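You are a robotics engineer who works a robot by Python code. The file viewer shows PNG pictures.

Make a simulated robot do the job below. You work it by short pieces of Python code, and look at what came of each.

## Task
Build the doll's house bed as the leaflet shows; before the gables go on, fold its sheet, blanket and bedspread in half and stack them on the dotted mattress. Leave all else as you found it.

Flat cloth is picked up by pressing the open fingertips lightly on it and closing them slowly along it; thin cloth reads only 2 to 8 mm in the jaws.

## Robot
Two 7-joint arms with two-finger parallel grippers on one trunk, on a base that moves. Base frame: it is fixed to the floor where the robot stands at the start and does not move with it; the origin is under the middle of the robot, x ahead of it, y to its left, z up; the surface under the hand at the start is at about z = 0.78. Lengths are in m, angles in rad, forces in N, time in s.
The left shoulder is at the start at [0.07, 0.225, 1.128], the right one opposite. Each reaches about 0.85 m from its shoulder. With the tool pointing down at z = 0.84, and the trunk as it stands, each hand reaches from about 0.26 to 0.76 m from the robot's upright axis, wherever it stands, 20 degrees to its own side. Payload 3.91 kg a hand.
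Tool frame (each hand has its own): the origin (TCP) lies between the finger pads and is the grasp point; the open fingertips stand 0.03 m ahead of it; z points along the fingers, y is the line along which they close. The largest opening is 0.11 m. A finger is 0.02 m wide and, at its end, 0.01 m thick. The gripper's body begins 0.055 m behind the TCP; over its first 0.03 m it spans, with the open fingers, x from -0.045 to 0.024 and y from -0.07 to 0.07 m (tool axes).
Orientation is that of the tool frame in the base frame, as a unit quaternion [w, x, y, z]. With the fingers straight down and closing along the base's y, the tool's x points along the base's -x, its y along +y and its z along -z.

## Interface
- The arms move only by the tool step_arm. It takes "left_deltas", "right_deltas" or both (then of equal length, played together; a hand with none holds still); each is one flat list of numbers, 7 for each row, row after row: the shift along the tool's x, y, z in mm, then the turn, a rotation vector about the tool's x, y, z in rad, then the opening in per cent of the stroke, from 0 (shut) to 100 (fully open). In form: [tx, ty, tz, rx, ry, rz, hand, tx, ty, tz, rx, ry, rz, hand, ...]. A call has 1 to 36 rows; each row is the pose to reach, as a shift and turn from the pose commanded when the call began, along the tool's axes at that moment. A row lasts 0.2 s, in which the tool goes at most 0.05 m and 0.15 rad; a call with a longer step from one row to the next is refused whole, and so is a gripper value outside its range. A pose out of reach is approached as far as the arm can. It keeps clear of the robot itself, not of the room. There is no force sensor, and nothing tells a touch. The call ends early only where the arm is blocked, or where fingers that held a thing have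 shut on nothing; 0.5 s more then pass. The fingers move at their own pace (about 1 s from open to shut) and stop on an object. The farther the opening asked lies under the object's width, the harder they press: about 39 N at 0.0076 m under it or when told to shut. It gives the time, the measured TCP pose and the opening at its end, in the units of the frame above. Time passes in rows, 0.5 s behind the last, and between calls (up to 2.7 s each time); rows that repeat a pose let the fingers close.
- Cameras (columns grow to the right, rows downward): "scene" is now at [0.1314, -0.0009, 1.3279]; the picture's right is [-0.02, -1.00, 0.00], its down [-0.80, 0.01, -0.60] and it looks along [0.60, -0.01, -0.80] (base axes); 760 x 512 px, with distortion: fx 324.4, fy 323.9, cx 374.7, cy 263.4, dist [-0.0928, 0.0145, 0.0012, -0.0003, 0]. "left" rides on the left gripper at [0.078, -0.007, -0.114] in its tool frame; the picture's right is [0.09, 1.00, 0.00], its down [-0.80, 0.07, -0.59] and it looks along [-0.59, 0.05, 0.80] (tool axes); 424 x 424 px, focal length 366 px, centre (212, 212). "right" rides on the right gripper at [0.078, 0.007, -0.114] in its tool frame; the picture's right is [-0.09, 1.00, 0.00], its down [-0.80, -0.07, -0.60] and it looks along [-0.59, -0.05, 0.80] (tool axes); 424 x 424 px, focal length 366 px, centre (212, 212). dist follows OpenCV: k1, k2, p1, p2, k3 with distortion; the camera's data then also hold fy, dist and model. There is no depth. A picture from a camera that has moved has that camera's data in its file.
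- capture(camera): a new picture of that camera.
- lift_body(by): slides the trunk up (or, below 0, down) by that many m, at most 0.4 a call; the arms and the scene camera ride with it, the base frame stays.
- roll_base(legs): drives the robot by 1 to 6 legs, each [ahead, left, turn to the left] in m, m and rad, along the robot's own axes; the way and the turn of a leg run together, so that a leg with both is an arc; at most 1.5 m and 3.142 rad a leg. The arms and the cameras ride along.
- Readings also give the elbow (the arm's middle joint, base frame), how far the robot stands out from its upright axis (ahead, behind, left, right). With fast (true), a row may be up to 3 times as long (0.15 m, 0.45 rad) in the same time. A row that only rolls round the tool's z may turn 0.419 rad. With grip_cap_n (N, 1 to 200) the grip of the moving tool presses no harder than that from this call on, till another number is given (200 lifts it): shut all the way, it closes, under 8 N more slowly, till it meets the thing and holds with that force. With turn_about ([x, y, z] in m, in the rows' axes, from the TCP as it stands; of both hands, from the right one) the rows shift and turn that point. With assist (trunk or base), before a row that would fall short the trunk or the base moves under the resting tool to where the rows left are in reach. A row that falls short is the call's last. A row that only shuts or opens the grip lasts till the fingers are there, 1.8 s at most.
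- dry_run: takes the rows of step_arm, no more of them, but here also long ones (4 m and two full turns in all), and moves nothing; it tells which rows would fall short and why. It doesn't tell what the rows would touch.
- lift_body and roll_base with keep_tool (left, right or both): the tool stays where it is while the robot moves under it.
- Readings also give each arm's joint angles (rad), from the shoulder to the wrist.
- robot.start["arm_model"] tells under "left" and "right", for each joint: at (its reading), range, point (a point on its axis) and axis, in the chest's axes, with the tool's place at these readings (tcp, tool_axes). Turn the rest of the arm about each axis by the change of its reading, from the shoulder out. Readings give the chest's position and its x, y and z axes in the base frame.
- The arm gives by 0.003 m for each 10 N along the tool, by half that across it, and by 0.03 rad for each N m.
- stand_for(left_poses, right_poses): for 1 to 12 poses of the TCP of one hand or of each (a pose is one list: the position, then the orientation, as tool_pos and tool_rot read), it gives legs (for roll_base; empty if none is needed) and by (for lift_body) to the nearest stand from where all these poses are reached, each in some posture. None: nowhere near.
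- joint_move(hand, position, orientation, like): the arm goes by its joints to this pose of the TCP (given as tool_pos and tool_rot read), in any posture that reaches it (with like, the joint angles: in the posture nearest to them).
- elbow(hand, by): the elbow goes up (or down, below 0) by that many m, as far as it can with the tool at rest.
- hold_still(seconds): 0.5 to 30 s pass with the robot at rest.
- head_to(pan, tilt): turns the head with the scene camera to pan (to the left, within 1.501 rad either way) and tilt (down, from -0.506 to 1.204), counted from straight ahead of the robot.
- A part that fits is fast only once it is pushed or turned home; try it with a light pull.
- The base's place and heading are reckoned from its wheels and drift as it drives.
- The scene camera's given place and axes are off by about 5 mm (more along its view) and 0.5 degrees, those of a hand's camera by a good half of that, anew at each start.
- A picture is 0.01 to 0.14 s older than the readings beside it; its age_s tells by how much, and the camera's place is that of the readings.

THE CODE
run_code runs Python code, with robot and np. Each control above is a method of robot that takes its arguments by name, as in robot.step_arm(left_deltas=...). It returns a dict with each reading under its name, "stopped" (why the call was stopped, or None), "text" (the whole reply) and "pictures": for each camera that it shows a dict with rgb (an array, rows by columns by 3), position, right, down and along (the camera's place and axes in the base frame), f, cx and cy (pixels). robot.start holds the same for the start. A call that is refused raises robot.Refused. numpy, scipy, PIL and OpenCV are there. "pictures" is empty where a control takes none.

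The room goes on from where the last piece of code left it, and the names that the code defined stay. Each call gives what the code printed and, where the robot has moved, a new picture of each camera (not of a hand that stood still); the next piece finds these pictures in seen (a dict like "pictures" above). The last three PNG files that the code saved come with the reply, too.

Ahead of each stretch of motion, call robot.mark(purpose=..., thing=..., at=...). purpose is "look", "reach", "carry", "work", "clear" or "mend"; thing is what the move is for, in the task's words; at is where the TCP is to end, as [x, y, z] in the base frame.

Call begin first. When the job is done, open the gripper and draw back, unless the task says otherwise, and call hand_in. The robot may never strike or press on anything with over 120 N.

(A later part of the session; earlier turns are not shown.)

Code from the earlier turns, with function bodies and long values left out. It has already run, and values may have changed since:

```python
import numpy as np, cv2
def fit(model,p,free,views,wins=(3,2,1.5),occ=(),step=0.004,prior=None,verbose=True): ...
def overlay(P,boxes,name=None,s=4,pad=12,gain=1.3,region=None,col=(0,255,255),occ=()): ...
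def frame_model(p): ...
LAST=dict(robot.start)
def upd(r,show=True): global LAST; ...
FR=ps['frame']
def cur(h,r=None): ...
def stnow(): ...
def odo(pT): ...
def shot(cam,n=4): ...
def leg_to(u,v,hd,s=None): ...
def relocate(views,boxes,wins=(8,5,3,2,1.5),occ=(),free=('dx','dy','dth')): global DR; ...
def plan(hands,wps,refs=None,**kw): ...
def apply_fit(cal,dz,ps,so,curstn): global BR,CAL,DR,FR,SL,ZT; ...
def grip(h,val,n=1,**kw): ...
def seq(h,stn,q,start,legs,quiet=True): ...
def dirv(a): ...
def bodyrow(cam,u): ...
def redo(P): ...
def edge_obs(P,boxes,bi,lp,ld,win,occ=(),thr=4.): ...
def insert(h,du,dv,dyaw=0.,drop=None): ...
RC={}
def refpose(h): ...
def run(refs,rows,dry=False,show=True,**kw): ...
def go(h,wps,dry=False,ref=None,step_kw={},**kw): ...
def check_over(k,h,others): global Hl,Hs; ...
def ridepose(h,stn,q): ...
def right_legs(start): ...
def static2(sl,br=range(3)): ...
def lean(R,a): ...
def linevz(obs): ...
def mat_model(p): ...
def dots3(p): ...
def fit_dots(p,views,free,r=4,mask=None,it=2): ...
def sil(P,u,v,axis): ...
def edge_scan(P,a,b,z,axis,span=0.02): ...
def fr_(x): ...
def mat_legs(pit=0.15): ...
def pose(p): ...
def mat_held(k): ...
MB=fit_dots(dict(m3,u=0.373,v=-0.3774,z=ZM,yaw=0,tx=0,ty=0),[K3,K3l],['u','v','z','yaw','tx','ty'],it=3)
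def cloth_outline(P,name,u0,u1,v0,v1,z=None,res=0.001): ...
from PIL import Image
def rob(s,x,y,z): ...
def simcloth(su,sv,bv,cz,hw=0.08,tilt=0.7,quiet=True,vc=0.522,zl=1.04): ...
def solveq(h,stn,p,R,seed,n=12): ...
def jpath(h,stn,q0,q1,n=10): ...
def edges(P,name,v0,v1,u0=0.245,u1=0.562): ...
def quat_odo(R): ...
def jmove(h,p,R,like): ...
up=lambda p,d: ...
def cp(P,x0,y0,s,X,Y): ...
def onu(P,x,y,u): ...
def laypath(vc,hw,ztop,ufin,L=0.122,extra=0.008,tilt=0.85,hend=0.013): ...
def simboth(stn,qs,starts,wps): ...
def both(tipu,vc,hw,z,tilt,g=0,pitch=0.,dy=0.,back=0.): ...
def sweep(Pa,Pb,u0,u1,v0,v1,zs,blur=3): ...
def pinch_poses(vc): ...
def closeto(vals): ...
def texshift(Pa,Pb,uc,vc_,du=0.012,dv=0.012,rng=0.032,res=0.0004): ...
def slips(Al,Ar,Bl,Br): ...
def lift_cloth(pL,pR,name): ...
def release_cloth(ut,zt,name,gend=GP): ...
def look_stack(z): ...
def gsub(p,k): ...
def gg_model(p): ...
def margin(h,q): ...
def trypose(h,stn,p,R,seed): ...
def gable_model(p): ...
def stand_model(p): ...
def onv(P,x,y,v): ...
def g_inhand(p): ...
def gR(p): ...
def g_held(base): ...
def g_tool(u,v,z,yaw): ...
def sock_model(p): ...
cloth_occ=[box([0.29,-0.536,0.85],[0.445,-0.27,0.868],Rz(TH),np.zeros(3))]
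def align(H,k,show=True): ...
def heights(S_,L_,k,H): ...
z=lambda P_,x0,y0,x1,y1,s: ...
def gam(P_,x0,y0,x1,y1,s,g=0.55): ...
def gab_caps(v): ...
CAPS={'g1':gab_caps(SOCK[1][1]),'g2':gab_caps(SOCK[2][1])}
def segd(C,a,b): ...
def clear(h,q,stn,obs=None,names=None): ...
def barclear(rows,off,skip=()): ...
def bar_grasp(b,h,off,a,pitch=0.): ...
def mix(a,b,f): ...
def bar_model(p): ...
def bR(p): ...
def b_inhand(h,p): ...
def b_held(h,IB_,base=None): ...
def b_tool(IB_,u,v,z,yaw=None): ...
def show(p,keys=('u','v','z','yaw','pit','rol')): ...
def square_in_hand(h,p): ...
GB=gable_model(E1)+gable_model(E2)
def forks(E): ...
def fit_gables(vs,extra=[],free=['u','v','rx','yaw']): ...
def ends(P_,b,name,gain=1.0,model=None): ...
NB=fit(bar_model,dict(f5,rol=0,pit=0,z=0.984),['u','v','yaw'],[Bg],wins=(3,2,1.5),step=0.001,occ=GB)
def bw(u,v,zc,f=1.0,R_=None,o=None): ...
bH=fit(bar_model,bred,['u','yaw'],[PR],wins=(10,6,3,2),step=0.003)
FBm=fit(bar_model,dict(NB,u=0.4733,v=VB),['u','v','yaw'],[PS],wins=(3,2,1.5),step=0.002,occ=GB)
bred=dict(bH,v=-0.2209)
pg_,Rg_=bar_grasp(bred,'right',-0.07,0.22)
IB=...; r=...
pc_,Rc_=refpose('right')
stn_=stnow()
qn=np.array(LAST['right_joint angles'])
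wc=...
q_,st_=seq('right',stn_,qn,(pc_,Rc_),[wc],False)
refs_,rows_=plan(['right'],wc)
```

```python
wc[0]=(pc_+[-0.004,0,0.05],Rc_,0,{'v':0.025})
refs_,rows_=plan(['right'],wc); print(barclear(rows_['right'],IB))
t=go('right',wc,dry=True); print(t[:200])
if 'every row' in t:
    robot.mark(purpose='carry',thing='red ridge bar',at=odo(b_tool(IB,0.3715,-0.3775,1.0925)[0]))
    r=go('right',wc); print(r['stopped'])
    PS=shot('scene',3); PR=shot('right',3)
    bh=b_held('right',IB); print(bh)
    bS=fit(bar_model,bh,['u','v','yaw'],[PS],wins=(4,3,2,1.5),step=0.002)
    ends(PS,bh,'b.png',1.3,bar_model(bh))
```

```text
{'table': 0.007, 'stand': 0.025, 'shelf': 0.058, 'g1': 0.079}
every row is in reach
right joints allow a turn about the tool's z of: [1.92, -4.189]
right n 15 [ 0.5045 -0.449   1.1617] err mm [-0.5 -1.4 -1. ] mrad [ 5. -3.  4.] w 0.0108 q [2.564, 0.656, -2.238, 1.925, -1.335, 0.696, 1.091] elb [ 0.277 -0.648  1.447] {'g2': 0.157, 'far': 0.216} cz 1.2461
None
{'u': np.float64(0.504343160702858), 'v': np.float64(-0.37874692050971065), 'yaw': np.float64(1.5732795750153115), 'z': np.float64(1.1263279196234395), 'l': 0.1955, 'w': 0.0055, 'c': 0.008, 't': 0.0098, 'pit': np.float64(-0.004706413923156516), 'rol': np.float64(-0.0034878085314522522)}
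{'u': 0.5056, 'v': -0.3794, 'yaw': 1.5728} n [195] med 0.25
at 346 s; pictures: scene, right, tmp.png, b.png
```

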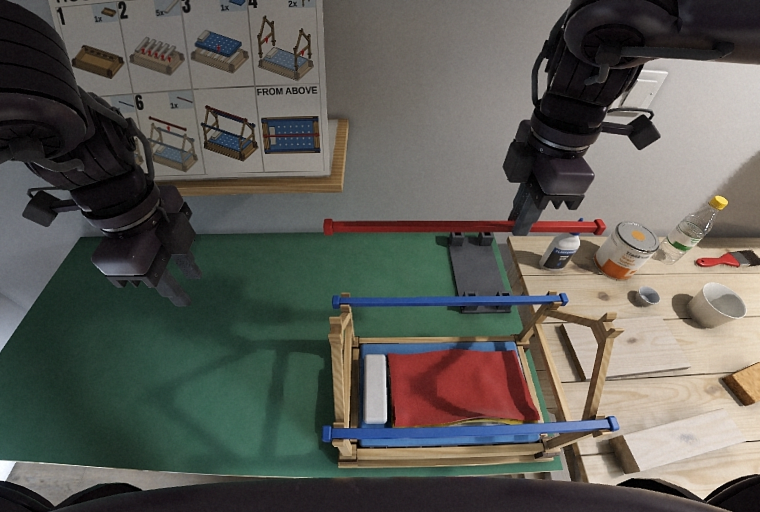

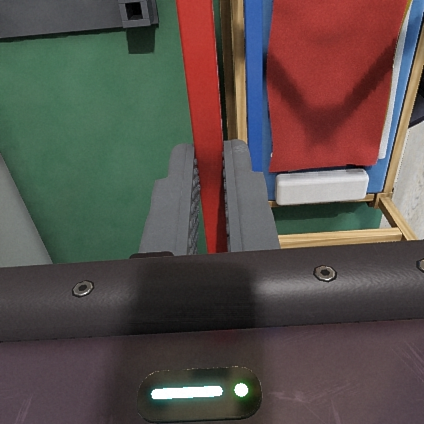

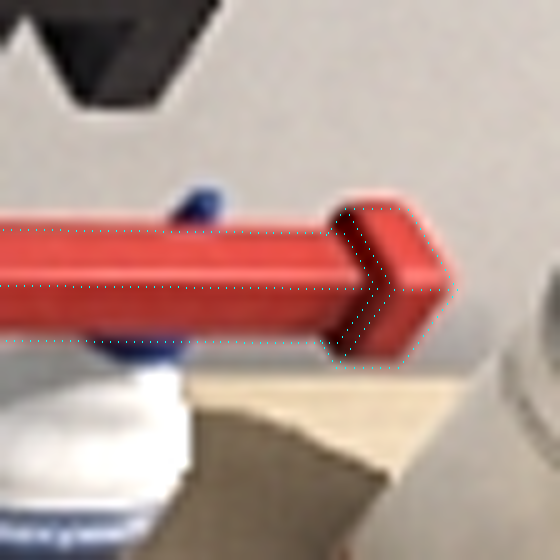

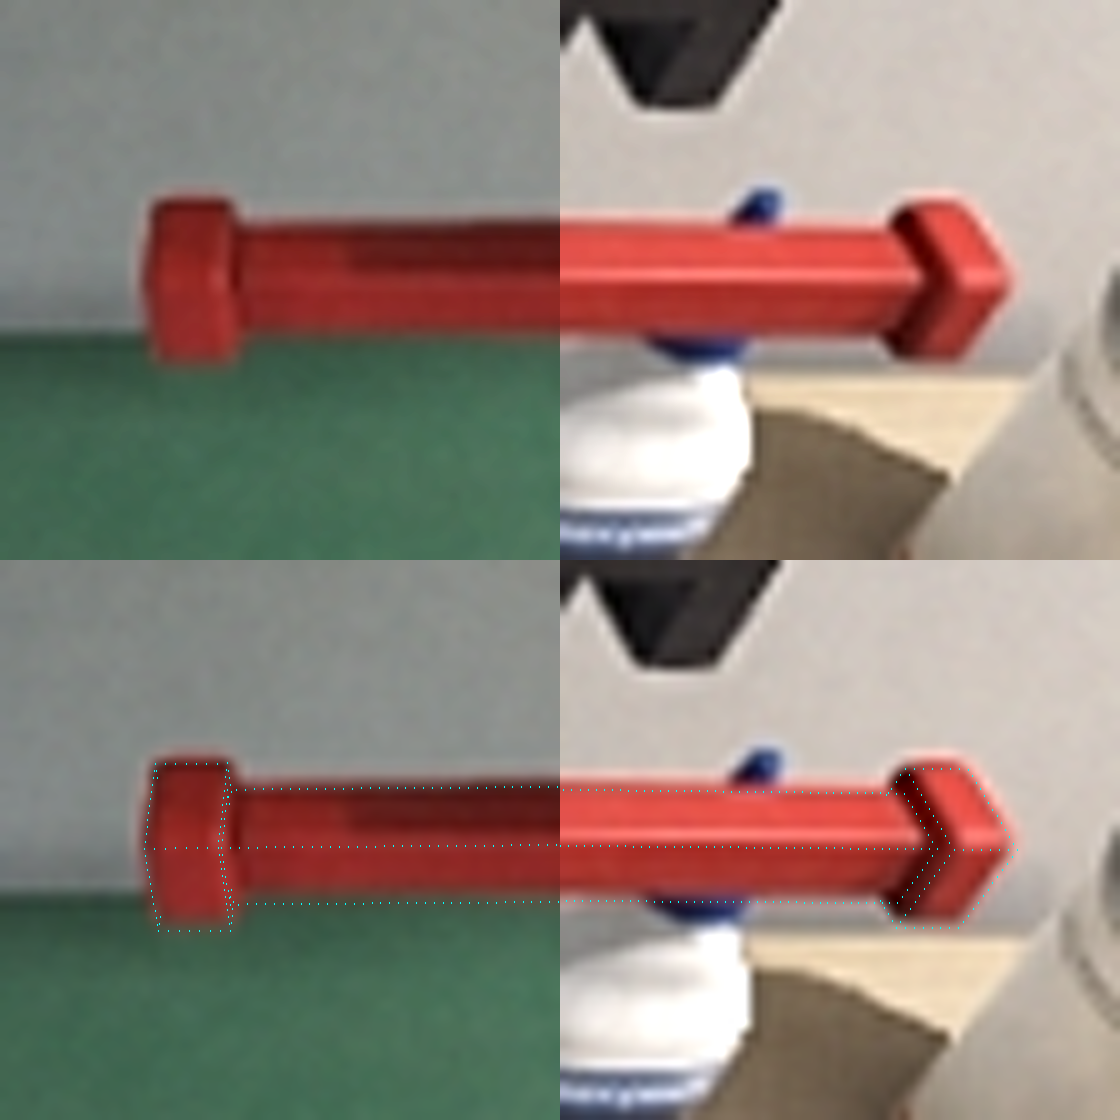

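```python
E_pre=fit_gables([PS],bar_model(NB)+bar_model(FBm)); print([forks(e)['apex'] for e in E_pre])
Ppre=PS
s_=stnow(); lg=leg_to(s_[0]-0.13,s_[1],s_[2]); print(lg)
r=upd(robot.roll_base(legs=[lg])); RC.clear(); print(r['stopped'],stnow())
PS=shot('scene',4)
(PS,)=relocate([PS],frame_model(FR)+bar_model(NB)+bar_model(FBm),wins=(8,5,3,2,1.5),occ=mat_model(MB)+cloth_occ+GB+bar_model(b_held('right',IB)))
bh=b_held('right',IB); print(bh)
E_now=fit_gables([PS],bar_model(NB)+bar_model(FBm)+bar_model(bh)); print([forks(e)['apex'] for e in E_now])
bS=fit(bar_model,bh,['u','v','yaw'],[PS],wins=(4,3,2,1.5),step=0.002)
overlay(PS,frame_model(FR)+gable_model(E_now[0])+gable_model(E_now[1])+bar_model(bh),name='a.png',s=4)
```

```text
{'u': 0.3734, 'v': -0.2025, 'rx': -0.0021, 'yaw': 0.0028} n [995] med 0.37
{'u': 0.3737, 'v': -0.5531, 'rx': 0.0021, 'yaw': 0.0081} n [922] med 0.3
[array([ 0.3734, -0.202 ,  1.0852]), array([ 0.3737, -0.5536,  1.0852])]
[-0.1299999958238943, 3.295128931280111e-05, 0.0]
left [ 0.2972 -0.0042  1.1302] z [ 0.     0.003 -1.   ] x [0.    1.    0.003] w 0.0328 q [2.649, 0.981, -2.25, 2.243, -1.463, 0.585, 1.094]
right [ 0.3729 -0.4505  1.1623] z [ 0.006  0.005 -1.   ] x [-0.    -1.    -0.005] w 0.0108 q [2.564, 0.658, -2.238, 1.925, -1.337, 0.695, 1.089]
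stn [-0.0699 -0.2524 -0.0013  1.2461] t 348.3
None (np.float64(-0.06987936235071722), np.float64(-0.25237904780582954), np.float64(-0.0012985696655870987), np.float64(1.2461))
{'dx': 0.0028, 'dy': 0.0013, 'dth': 0.0027} n [572] med 0.28
DR [ 0.0019  0.0022 -0.0082]
{'u': np.float64(0.37000867859063735), 'v': np.float64(-0.3808402537904758), 'yaw': np.float64(1.5677749974640607), 'z': np.float64(1.1269048315762662), 'l': 0.1955, 'w': 0.0055, 'c': 0.008, 't': 0.0098, 'pit': np.float64(-0.004376081709895008), 'rol': np.float64(-0.006289762166208579)}
{'u': 0.3739, 'v': -0.2031, 'rx': -0.0004, 'yaw': -0.0003} n [959] med 0.37
{'u': 0.3736, 'v': -0.5534, 'rx': 0.0013, 'yaw': 0.0044} n [890] med 0.3
[array([ 0.3739, -0.203 ,  1.0852]), array([ 0.3736, -0.5537,  1.0852])]
{'u': 0.3707, 'v': -0.3814, 'yaw': 1.5683} n [204] med 0.23
at 348 s; pictures: scene, right, left, a.png
```

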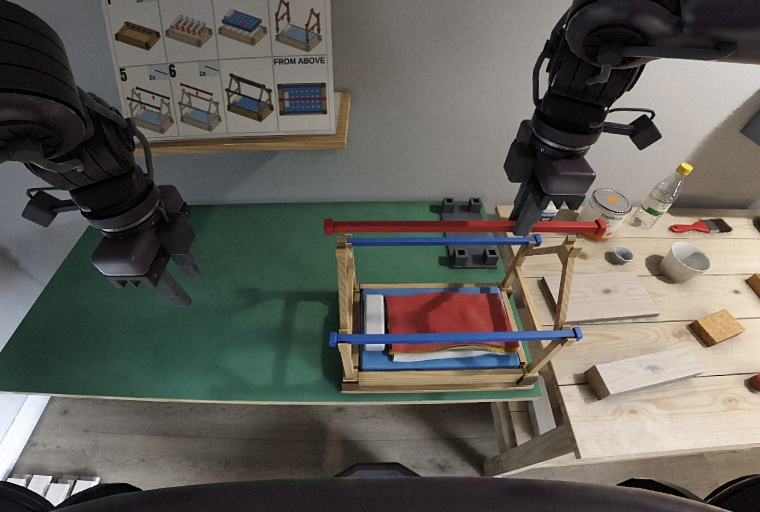

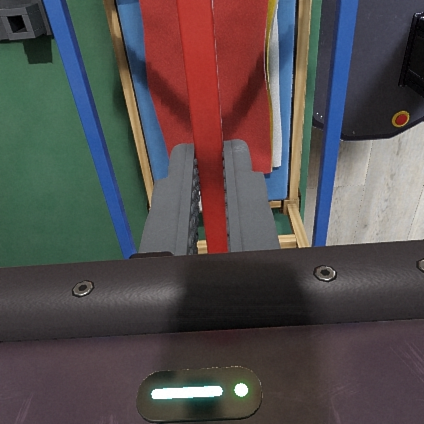

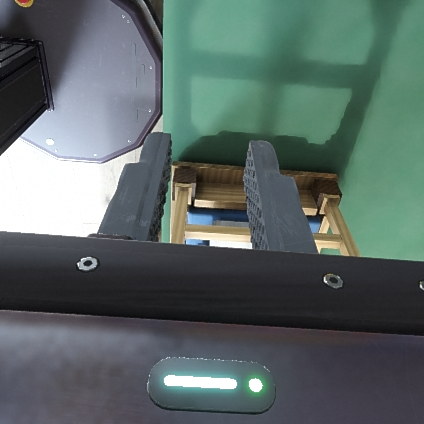

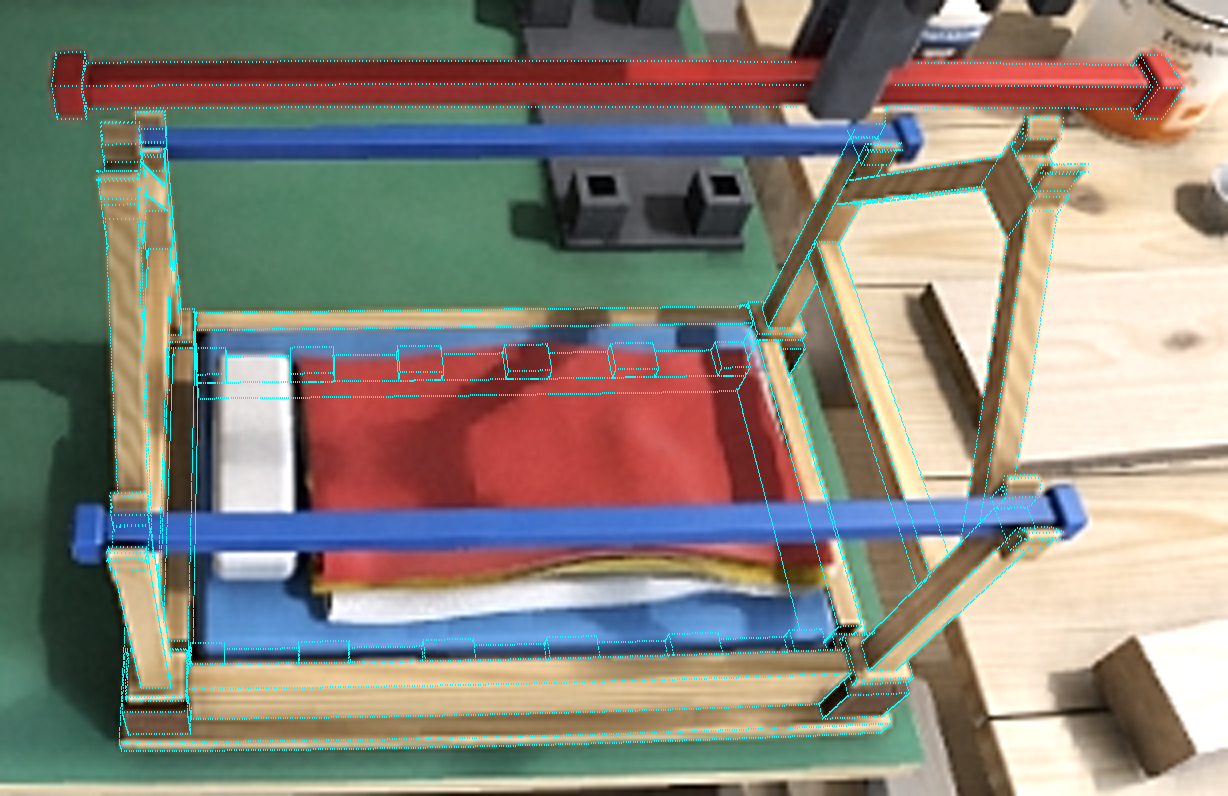

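```python
print(FR['yaw'])
pt_,Rt_=b_tool(IB,0.3729,-0.3778,1.115,yaw=1.5697)
t=go('right',[(pt_,Rt_,0,{'v':0.012})],dry=True); print(t[:200])
robot.mark(purpose='carry',thing='red ridge bar',at=odo(pt_-[0,0,0.0225]))
r=go('right',[(pt_,Rt_,0,{'v':0.012})])
PS=shot('scene',5)
bh=b_held('right',IB); print(bh)
E_now=fit_gables([PS],bar_model(NB)+bar_model(FBm)+bar_model(bh)); print([forks(e)['apex'] for e in E_now])
bS=fit(bar_model,bh,['u','v','yaw'],[PS],wins=(4,3,2,1.5),step=0.002)
bS2=fit(bar_model,bh,['u','v','z','yaw','pit'],[PS],wins=(3,2,1.5),step=0.002,prior={'z':0.003,'pit':0.01})
ends(PS,bS,'b.png',1.2,bar_model(bS)+gable_model(E_now[0])+gable_model(E_now[1]))
```

```text
-0.0011391934217165878
every row is in reach
right joints allow a turn about the tool's z of: [1.92, -4.189]
right n 4 [ 0.3731 -0.4483  1.1429] err mm [ 0.2 -0.4  0.2] mrad [ 1. -2. -2.] w 0.0108 q [2.519, 0.66, -2.238, 1.939, -1.306, 0.653, 1.117] elb [ 0.151 -0.65   1.44 ] {'g2': 0.128, 'near': 0.205} cz 1.2461
{'u': np.float64(0.37323934478378407), 'v': np.float64(-0.3781643840554386), 'yaw': np.float64(1.5677631022989407), 'z': np.float64(1.1072443603340494), 'l': 0.1955, 'w': 0.0055, 'c': 0.008, 't': 0.0098, 'pit': np.float64(-0.0006670906906924845), 'rol': np.float64(-0.0015724397082692576)}
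{'u': 0.3731, 'v': -0.2029, 'rx': -0.0003, 'yaw': 0.0012} n [859] med 0.37
{'u': 0.373, 'v': -0.5537, 'rx': 0.0008, 'yaw': 0.005} n [848] med 0.29
[array([ 0.3731, -0.2028,  1.0852]), array([ 0.373 , -0.554 ,  1.0852])]
{'u': 0.3748, 'v': -0.3784, 'yaw': 1.5675} n [202] med 0.22
{'u': 0.3698, 'v': -0.38, 'z': 1.1127, 'yaw': 1.6014, 'pit': -0.0368} n [209] med 0.24
at 349 s; pictures: scene, right, tmp.png, b.png
```

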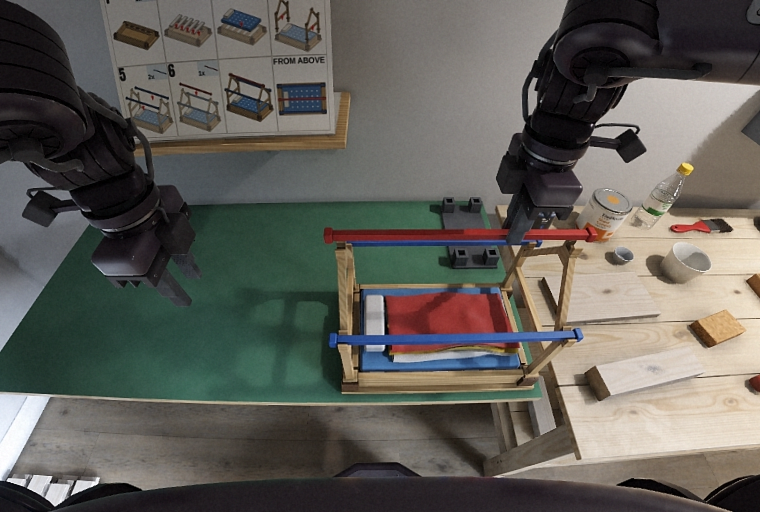

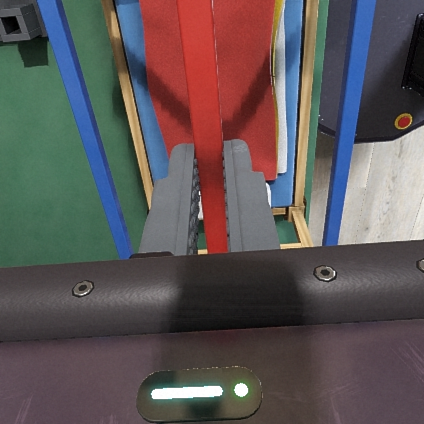

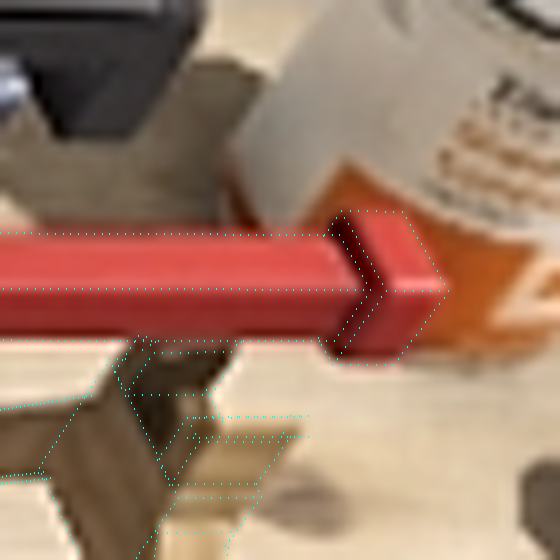

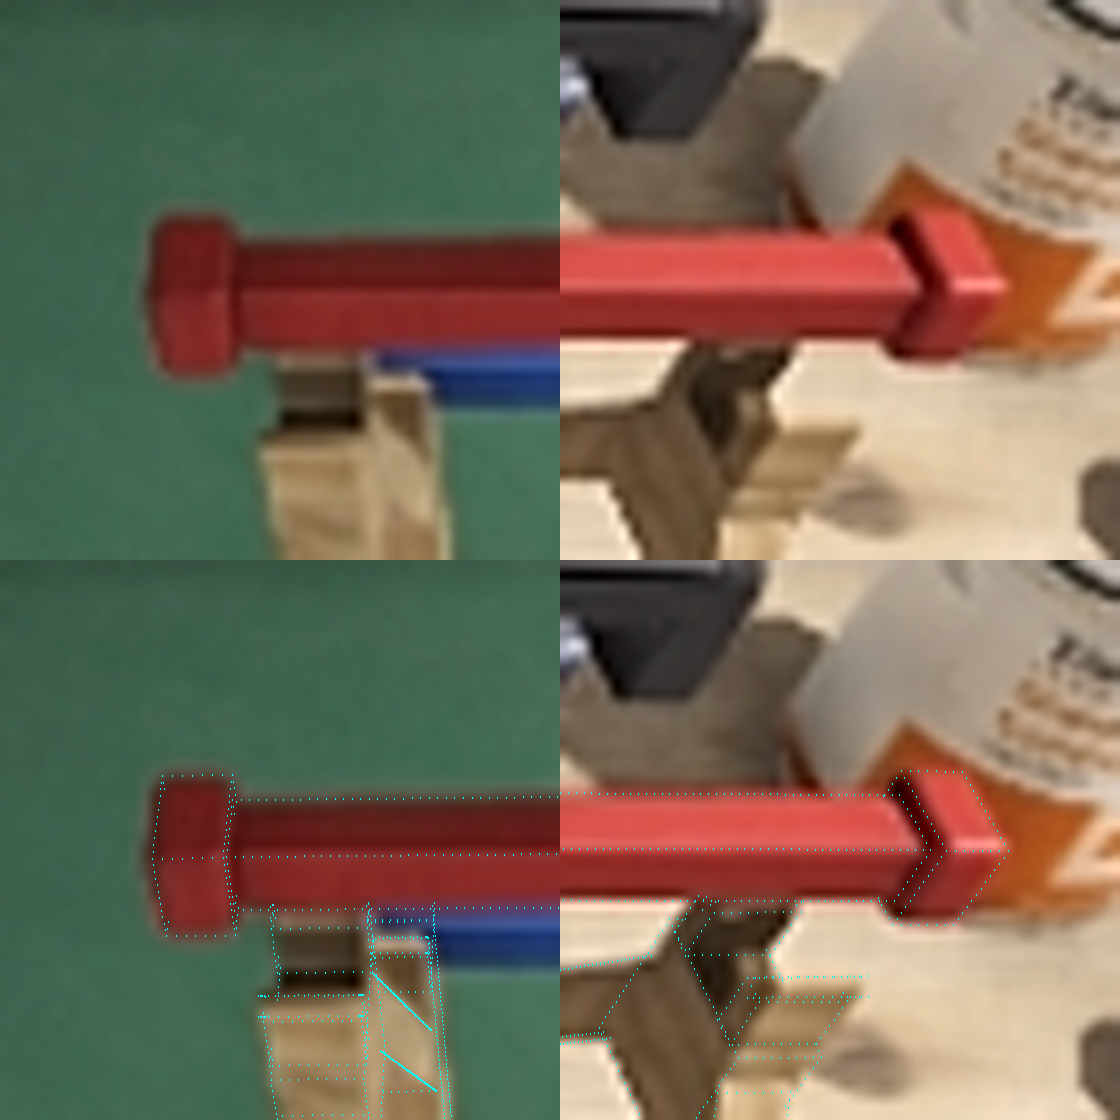

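```python
pa_,Rr_=b_tool(IB,0.3716,-0.3778,1.108,yaw=1.5712)
q3=b_tool(IB,0.3716,-0.3778,1.0915,yaw=1.5712)[0]
w3=[(pa_,Rr_,0,{'v':0.006}),(q3,Rr_,0,{'v':0.004})]
print(go('right',w3,dry=True)[:200])
r=go('right',w3); print(r['stopped'])
PS=shot('scene',5)
bh=b_held('right',IB); print(bh)
E_now=fit_gables([PS],bar_model(NB)+bar_model(FBm)+bar_model(bh)); print([forks(e)['apex'] for e in E_now])
bS=fit(bar_model,bh,['u','v','yaw'],[PS],wins=(4,3,2,1.5),step=0.002,occ=GB)
ends(PS,bS,'b.png',1.2,bar_model(bS)+gable_model(E_now[0])+gable_model(E_now[1]))
```

```text
every row is in reach
right joints allow a turn about the tool's z of: [1.92, -4.189]
right n 8 [ 0.372  -0.4472  1.1199] err mm [0.3 0.7 0.7] mrad [ 2. -0.  1.] w 0.0108 q [2.47, 0.67, -2.241, 1.963, -1.274, 0.599, 1.143] elb [ 0.159 -0.653  1.43 ] {'g2': 0.111, 'near': 0.182} cz 1.2461
None
{'u': np.float64(0.37182644154333955), 'v': np.float64(-0.3770335815951939), 'yaw': np.float64(1.5721465041382556), 'z': np.float64(1.0843548248309294), 'l': 0.1955, 'w': 0.0055, 'c': 0.008, 't': 0.0098, 'pit': np.float64(-0.0022400437637231096), 'rol': np.float64(-0.000342402502863437)}
{'u': 0.3731, 'v': -0.2029, 'rx': 0.0002, 'yaw': 0.0005} n [801] med 0.35
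{'u': 0.3734, 'v': -0.5538, 'rx': 0.0015, 'yaw': 0.0058} n [726] med 0.29
[array([ 0.3731, -0.2029,  1.0852]), array([ 0.3734, -0.5542,  1.0852])]
{'u': 0.3728, 'v': -0.3774, 'yaw': 1.5726} n [190] med 0.2
at 351 s; pictures: scene, right, tmp.png, b.png
```

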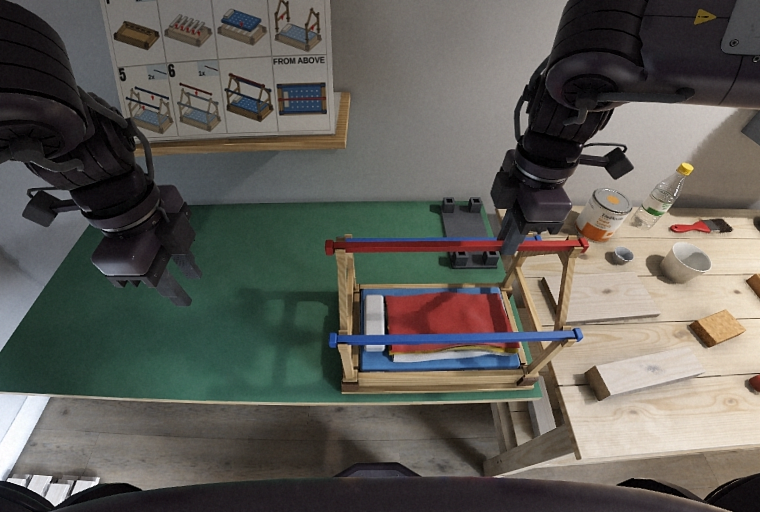

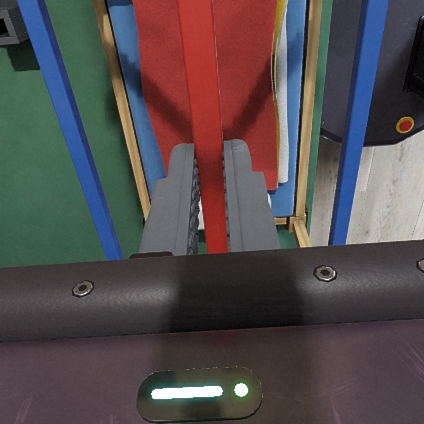

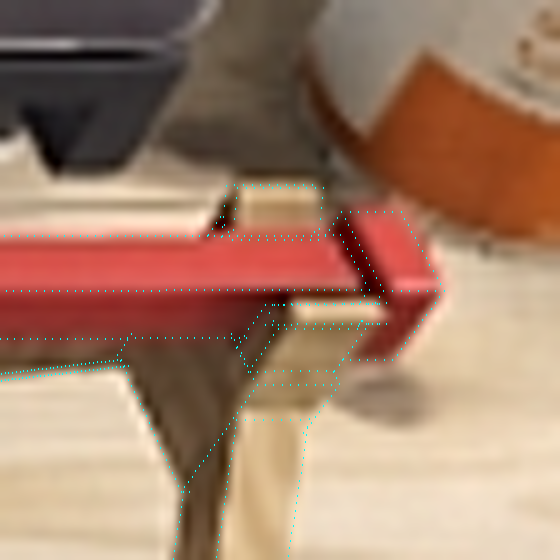

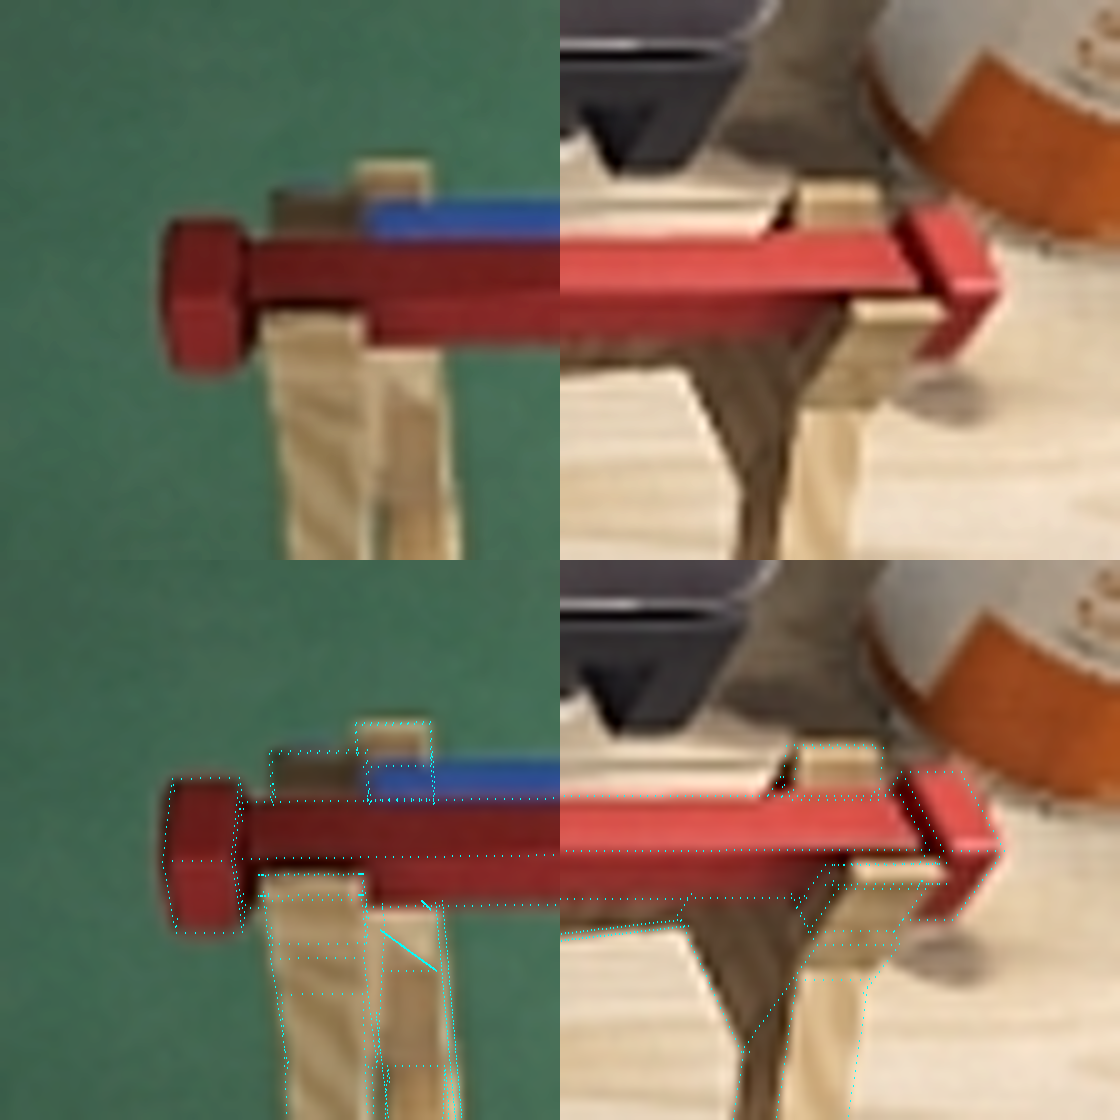

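```python
q4=q3-[0,0,0.002]
robot.mark(purpose='work',thing='red ridge bar',at=odo(q3))
r=go('right',[(q4,Rr_,0,{'t':1})],ref={'right':(q3,Rr_)},smooth=1.0); print(r['stopped'])
PS2=shot('scene',5)
bh=b_held('right',IB); print(bh)
bS_2=fit(bar_model,dict(bS),['z','pit'],[PS2],wins=(3,2,1.5),step=0.002,occ=GB)
bS_1=fit(bar_model,dict(bS),['z','pit'],[PS],wins=(3,2,1.5),step=0.002,occ=GB)
ends(PS2,bS,'b.png',1.2,bar_model(bS))
```

```text
right joints allow a turn about the tool's z of: [1.92, -4.189]
right n 2 [ 0.372  -0.4474  1.1199] err mm [0.2 0.5 2.7] mrad [ 1. -2.  1.] w 0.0108 q [2.47, 0.672, -2.243, 1.963, -1.272, 0.595, 1.141] elb [ 0.159 -0.653  1.43 ] {'g2': 0.111, 'near': 0.182} cz 1.2462
None
{'u': np.float64(0.371812907608757), 'v': np.float64(-0.3772712391337422), 'yaw': np.float64(1.5721462929014596), 'z': np.float64(1.0842441569403227), 'l': 0.1955, 'w': 0.0055, 'c': 0.008, 't': 0.0098, 'pit': np.float64(-0.0006641938193341357), 'rol': np.float64(-0.0015758510477722476)}
{'z': 1.0843, 'pit': -0.0023} n [192] med 0.21
{'z': 1.0844, 'pit': -0.0019} n [191] med 0.22
at 352 s; pictures: scene, tmp.png, b.png
```

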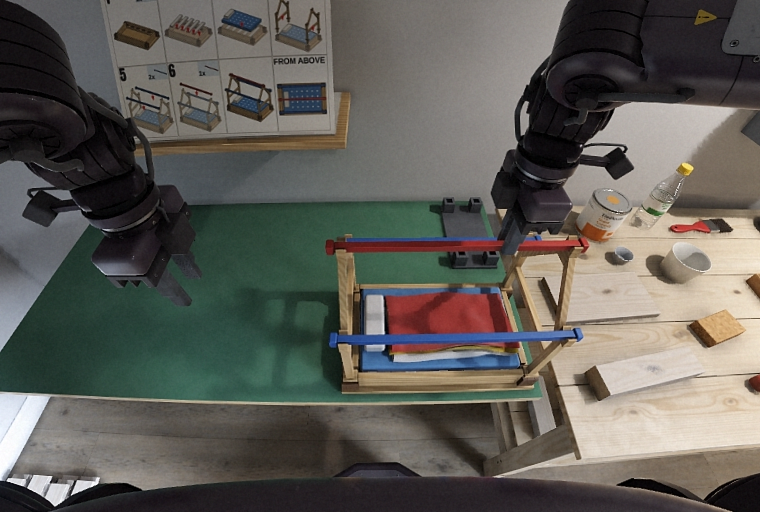

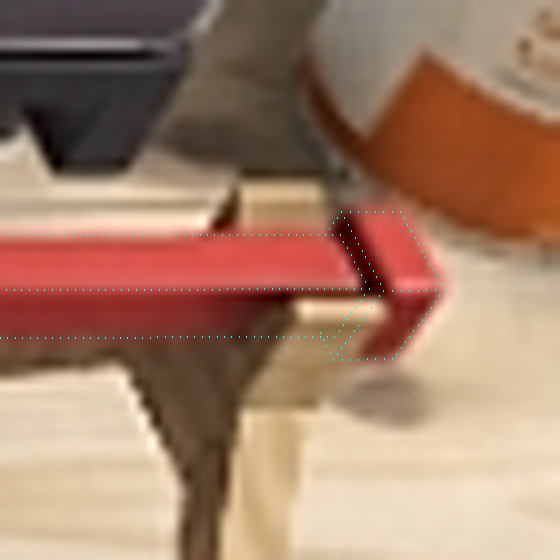

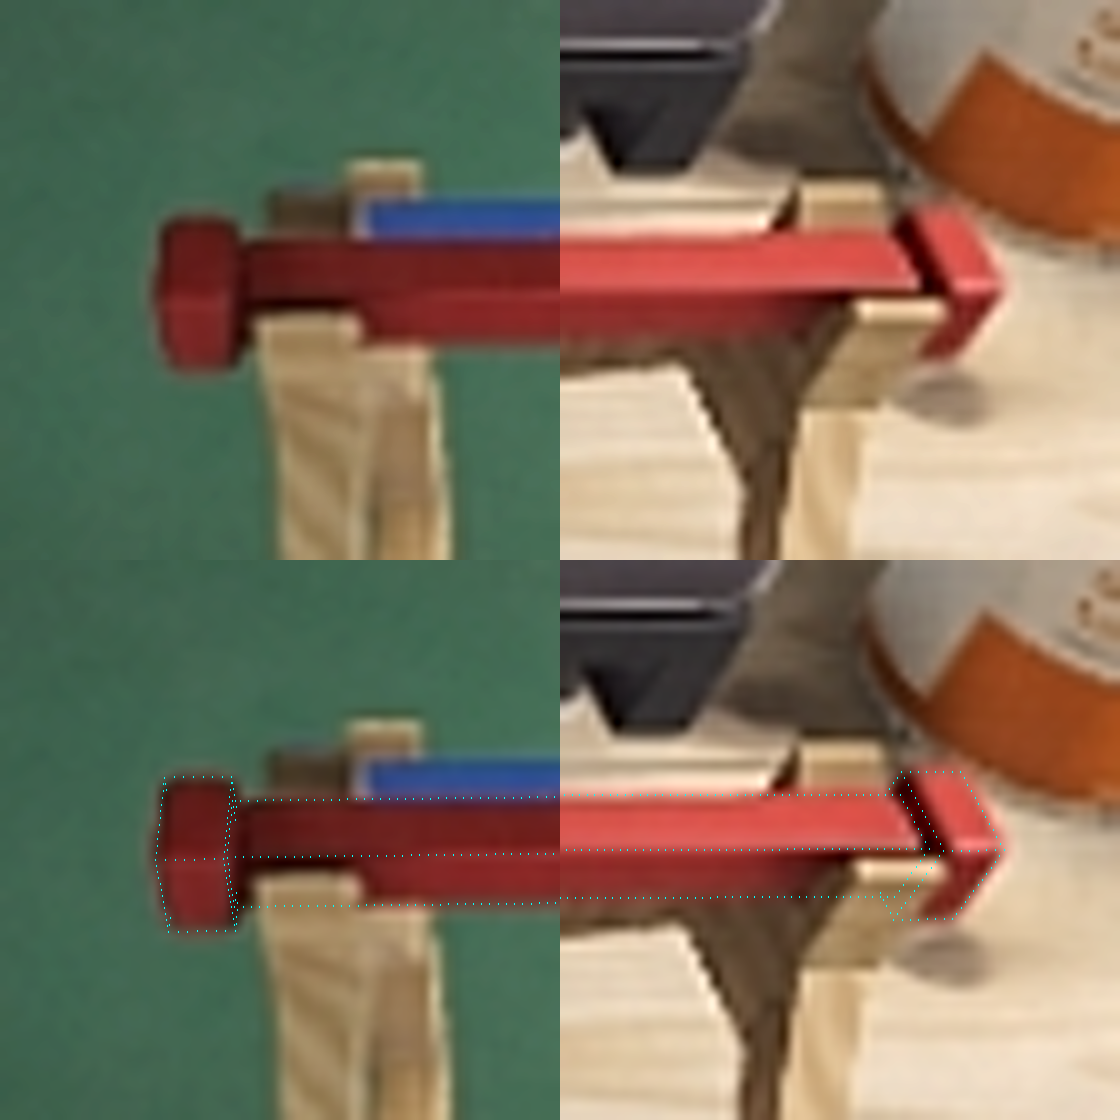

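```python
pz=q3+[0,0,0.0005]
w4=[(pz,Rr_,28,{'t':2}),(pz,Rr_,30,{'t':1}),(pz+[0,0,0.035],Rr_,30,{'v':0.02}),(pz+[-0.01,-0.005,0.07],Rr_,40,{'v':0.03}),(pz+[-0.04,-0.02,0.11],Rr_,60,{'v':0.03})]
seq('right',stnow(),np.array(LAST['right_joint angles']),(q4,Rr_),[w4])
refs_,rows_=plan(['right'],w4,{'right':(q4,Rr_)})
for r_ in rows_['right']: print(r_[0].round(4),round(r_[2],1))
t=go('right',w4,dry=True,ref={'right':(q4,Rr_)}); print(t[:300])
if 'every row' in t:
    robot.mark(purpose='clear',thing='red ridge bar',at=odo(w4[-1][0]))
    r=go('right',w4,ref={'right':(q4,Rr_)}); print(r['stopped'])
    PS=shot('scene',5)
    Image.fromarray(z(PS,300,200,620,420,5)).save('a.png')
    RB=fit(bar_model,dict(bS,pit=0,rol=0),['u','v','yaw'],[PS],wins=(3,2,1.5),step=0.002,occ=GB)
    ends(PS,RB,'b.png',1.2,bar_model(RB))
```

```text
n 10 end [ 2.82  0.64 -2.33  1.94 -1.41  0.9   0.99] maxe 0.000 elb [ 0.16 -0.39  0.23] {'g2': 0.108, 'near': 0.178, 'far': 0.179}
[ 0.3717 -0.4479  1.1175] 13.5
[ 0.3717 -0.4479  1.1184] 27.0
[ 0.3717 -0.4479  1.1193] 29.8
[ 0.3717 -0.4479  1.1241] 30.0
[ 0.3717 -0.448   1.1372] 30.6
[ 0.3692 -0.4492  1.1588] 38.5
[ 0.3616 -0.453   1.1833] 48.9
[ 0.3482 -0.4597  1.2074] 60.0
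[ 0.3363 -0.4656  1.2235] 60.0
[ 0.3317 -0.4679  1.2297] 60.0
every row is in reach
right joints allow a turn about the tool's z of: [1.92, -4.014]
right n 10 [ 0.3329 -0.468   1.2297] err mm [ 1.2 -0.1 -0. ] mrad [ 2. -0.  1.] w 0.066 q [2.824, 0.649, -2.32, 1.953, -1.424, 0.894, 0.988] elb [ 0.087 -0.647  1.478] {'g2': 0.191, 'near': 0.284} cz 1.2463
None
{'u': 0.3729, 'v': -0.3772, 'yaw': 1.5708} n [192] med 0.18
at 355 s; pictures: scene, right, a.png, tmp.png, b.png
```

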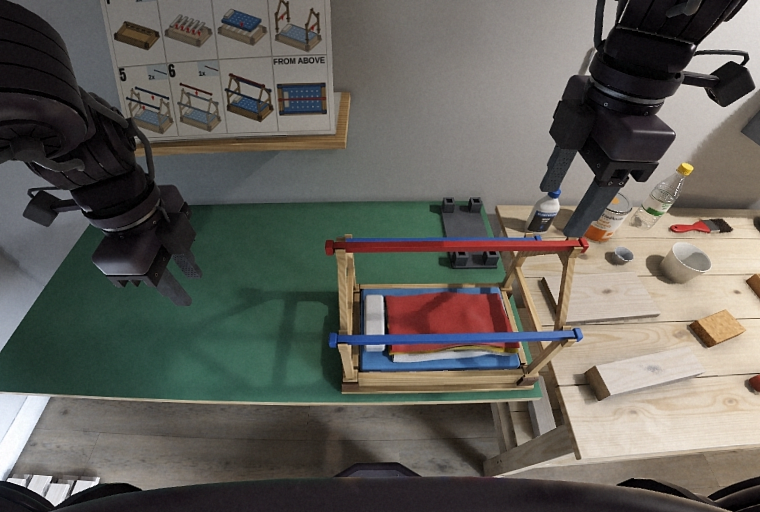

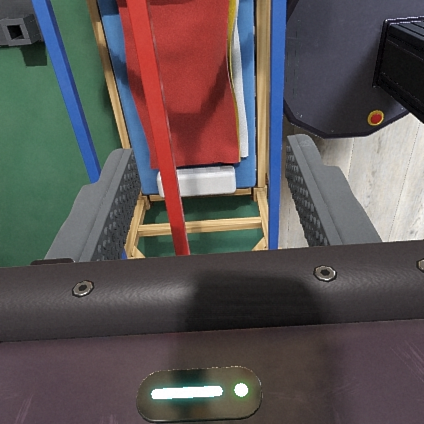

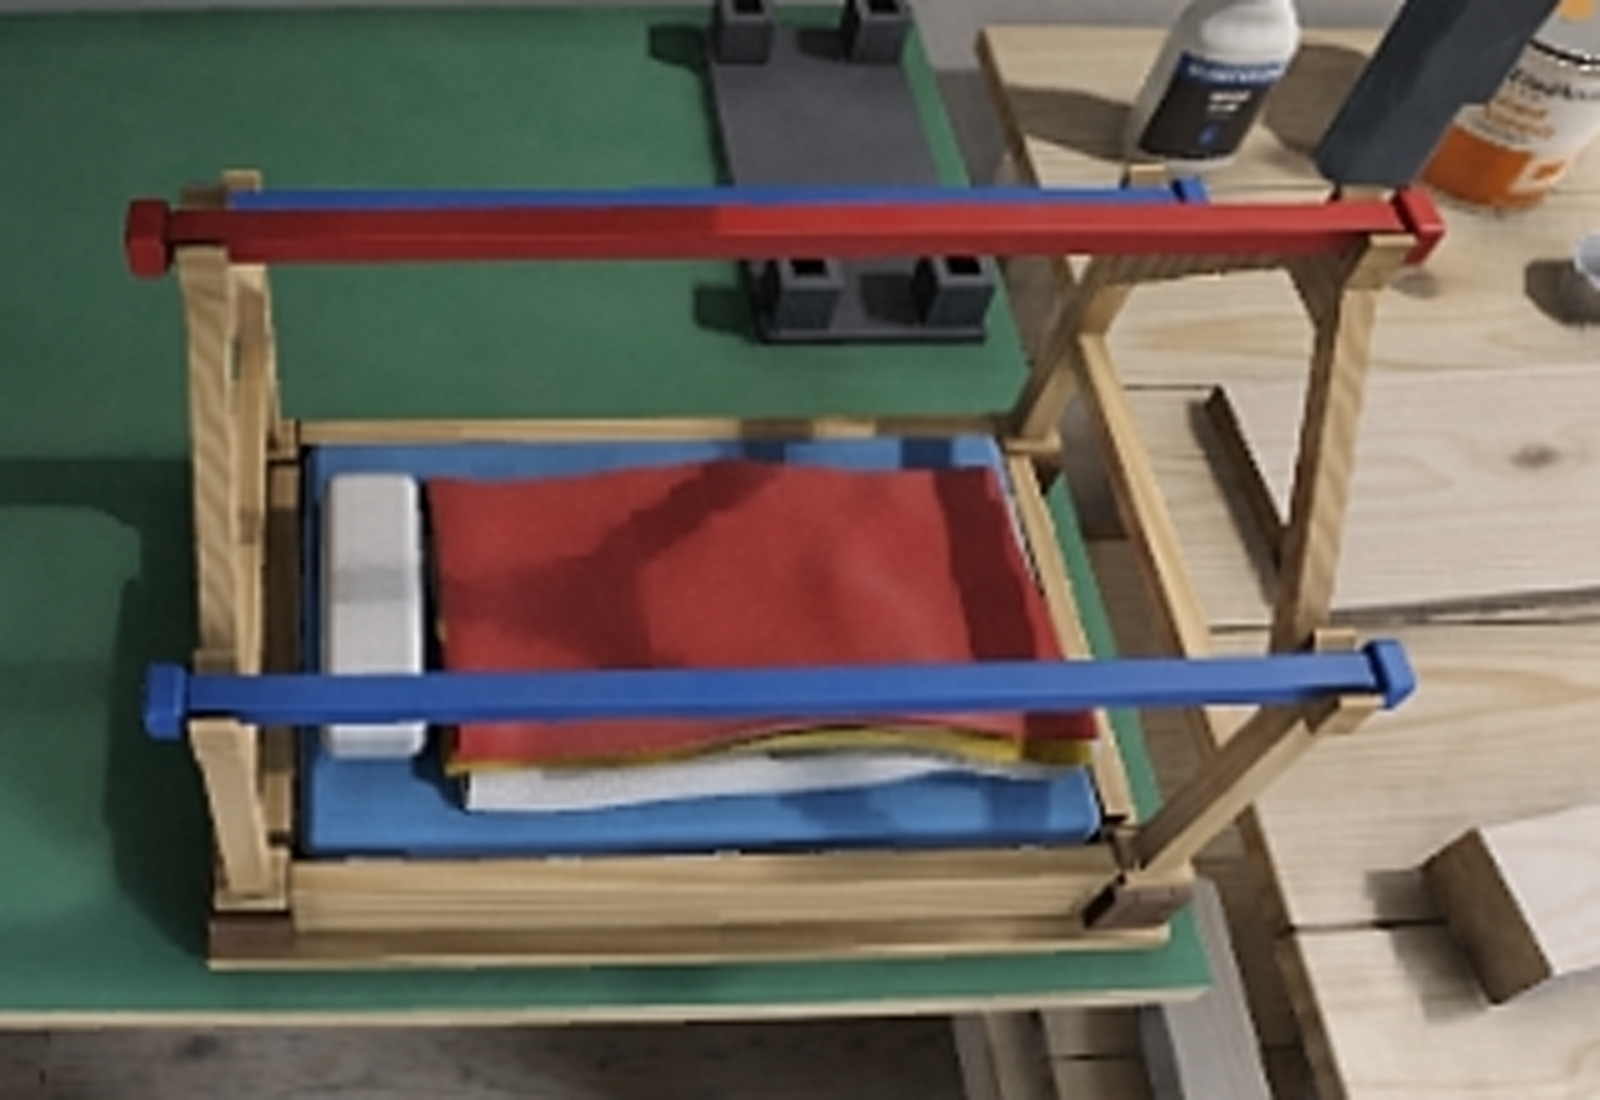

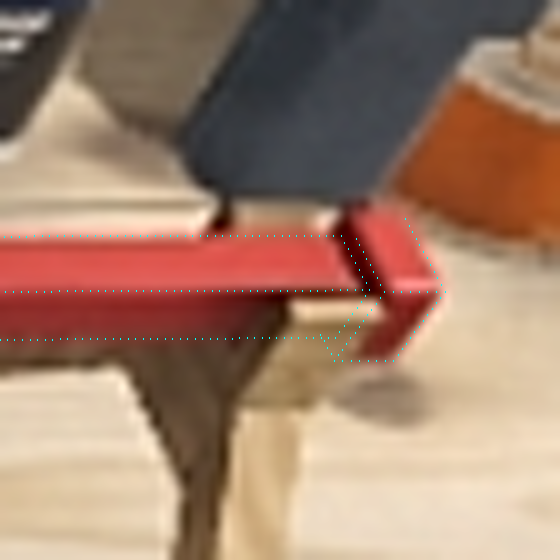

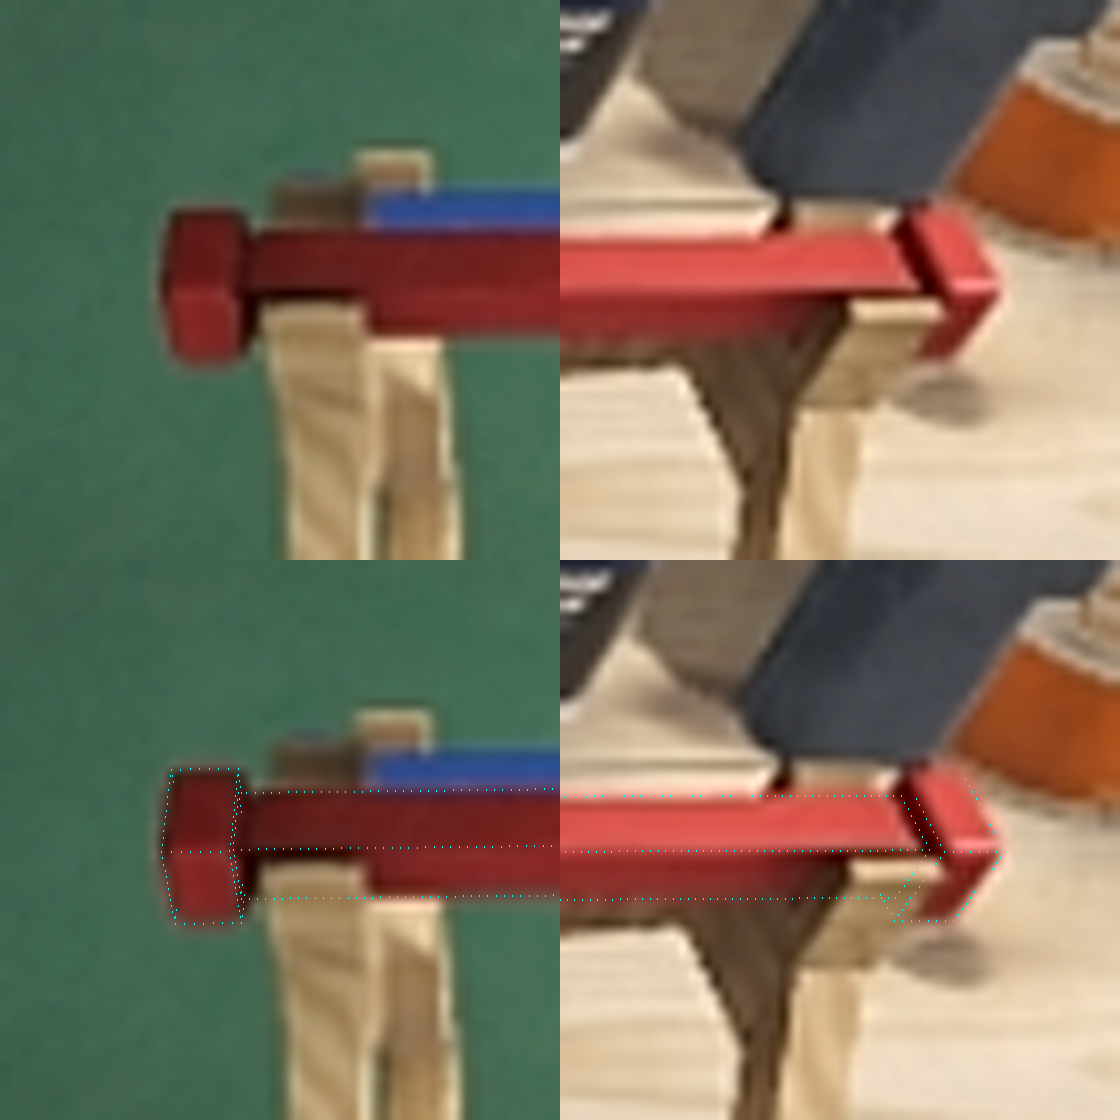

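```python
PS=shot('scene',8)
Image.fromarray(np.clip(z(PS,100,0,350,150,6)*1.7,0,255).astype(np.uint8)).save('a.png')
n_=fit(bar_model,NB,['u','v','yaw'],[PS],wins=(3,2,1.5),step=0.002,occ=GB+bar_model(RB))
f_=fit(bar_model,FBm,['u','v','yaw'],[PS],wins=(2,1.5),step=0.002,occ=GB+bar_model(RB))
Ef=fit_gables([PS],bar_model(NB)+bar_model(FBm)+bar_model(RB))
s0=robot.start['pictures']['scene']['rgb']
Image.fromarray(np.vstack([s0,np.clip(PS['rgb'],0,255).astype(np.uint8)])).resize((1140,1536),Image.LANCZOS).save('b.png')
print(cur('left')[0],cur('right')[0],LAST['left_grip_width'],LAST['right_grip_width'])
```

```text
{'u': 0.2733, 'v': -0.3791, 'yaw': 1.5709} n [210] med 0.26
{'u': 0.474, 'v': -0.3786, 'yaw': 1.5683} n [88] med 0.34
{'u': 0.3732, 'v': -0.2034, 'rx': -0.0012, 'yaw': -0.0} n [819] med 0.35
{'u': 0.3735, 'v': -0.5537, 'rx': 0.0024, 'yaw': 0.0047} n [754] med 0.27
[ 0.2962 -0.0048  1.1298] [ 0.3329 -0.468   1.2297] 0.0328 0.066
at 355 s; pictures: a.png, b.png
```

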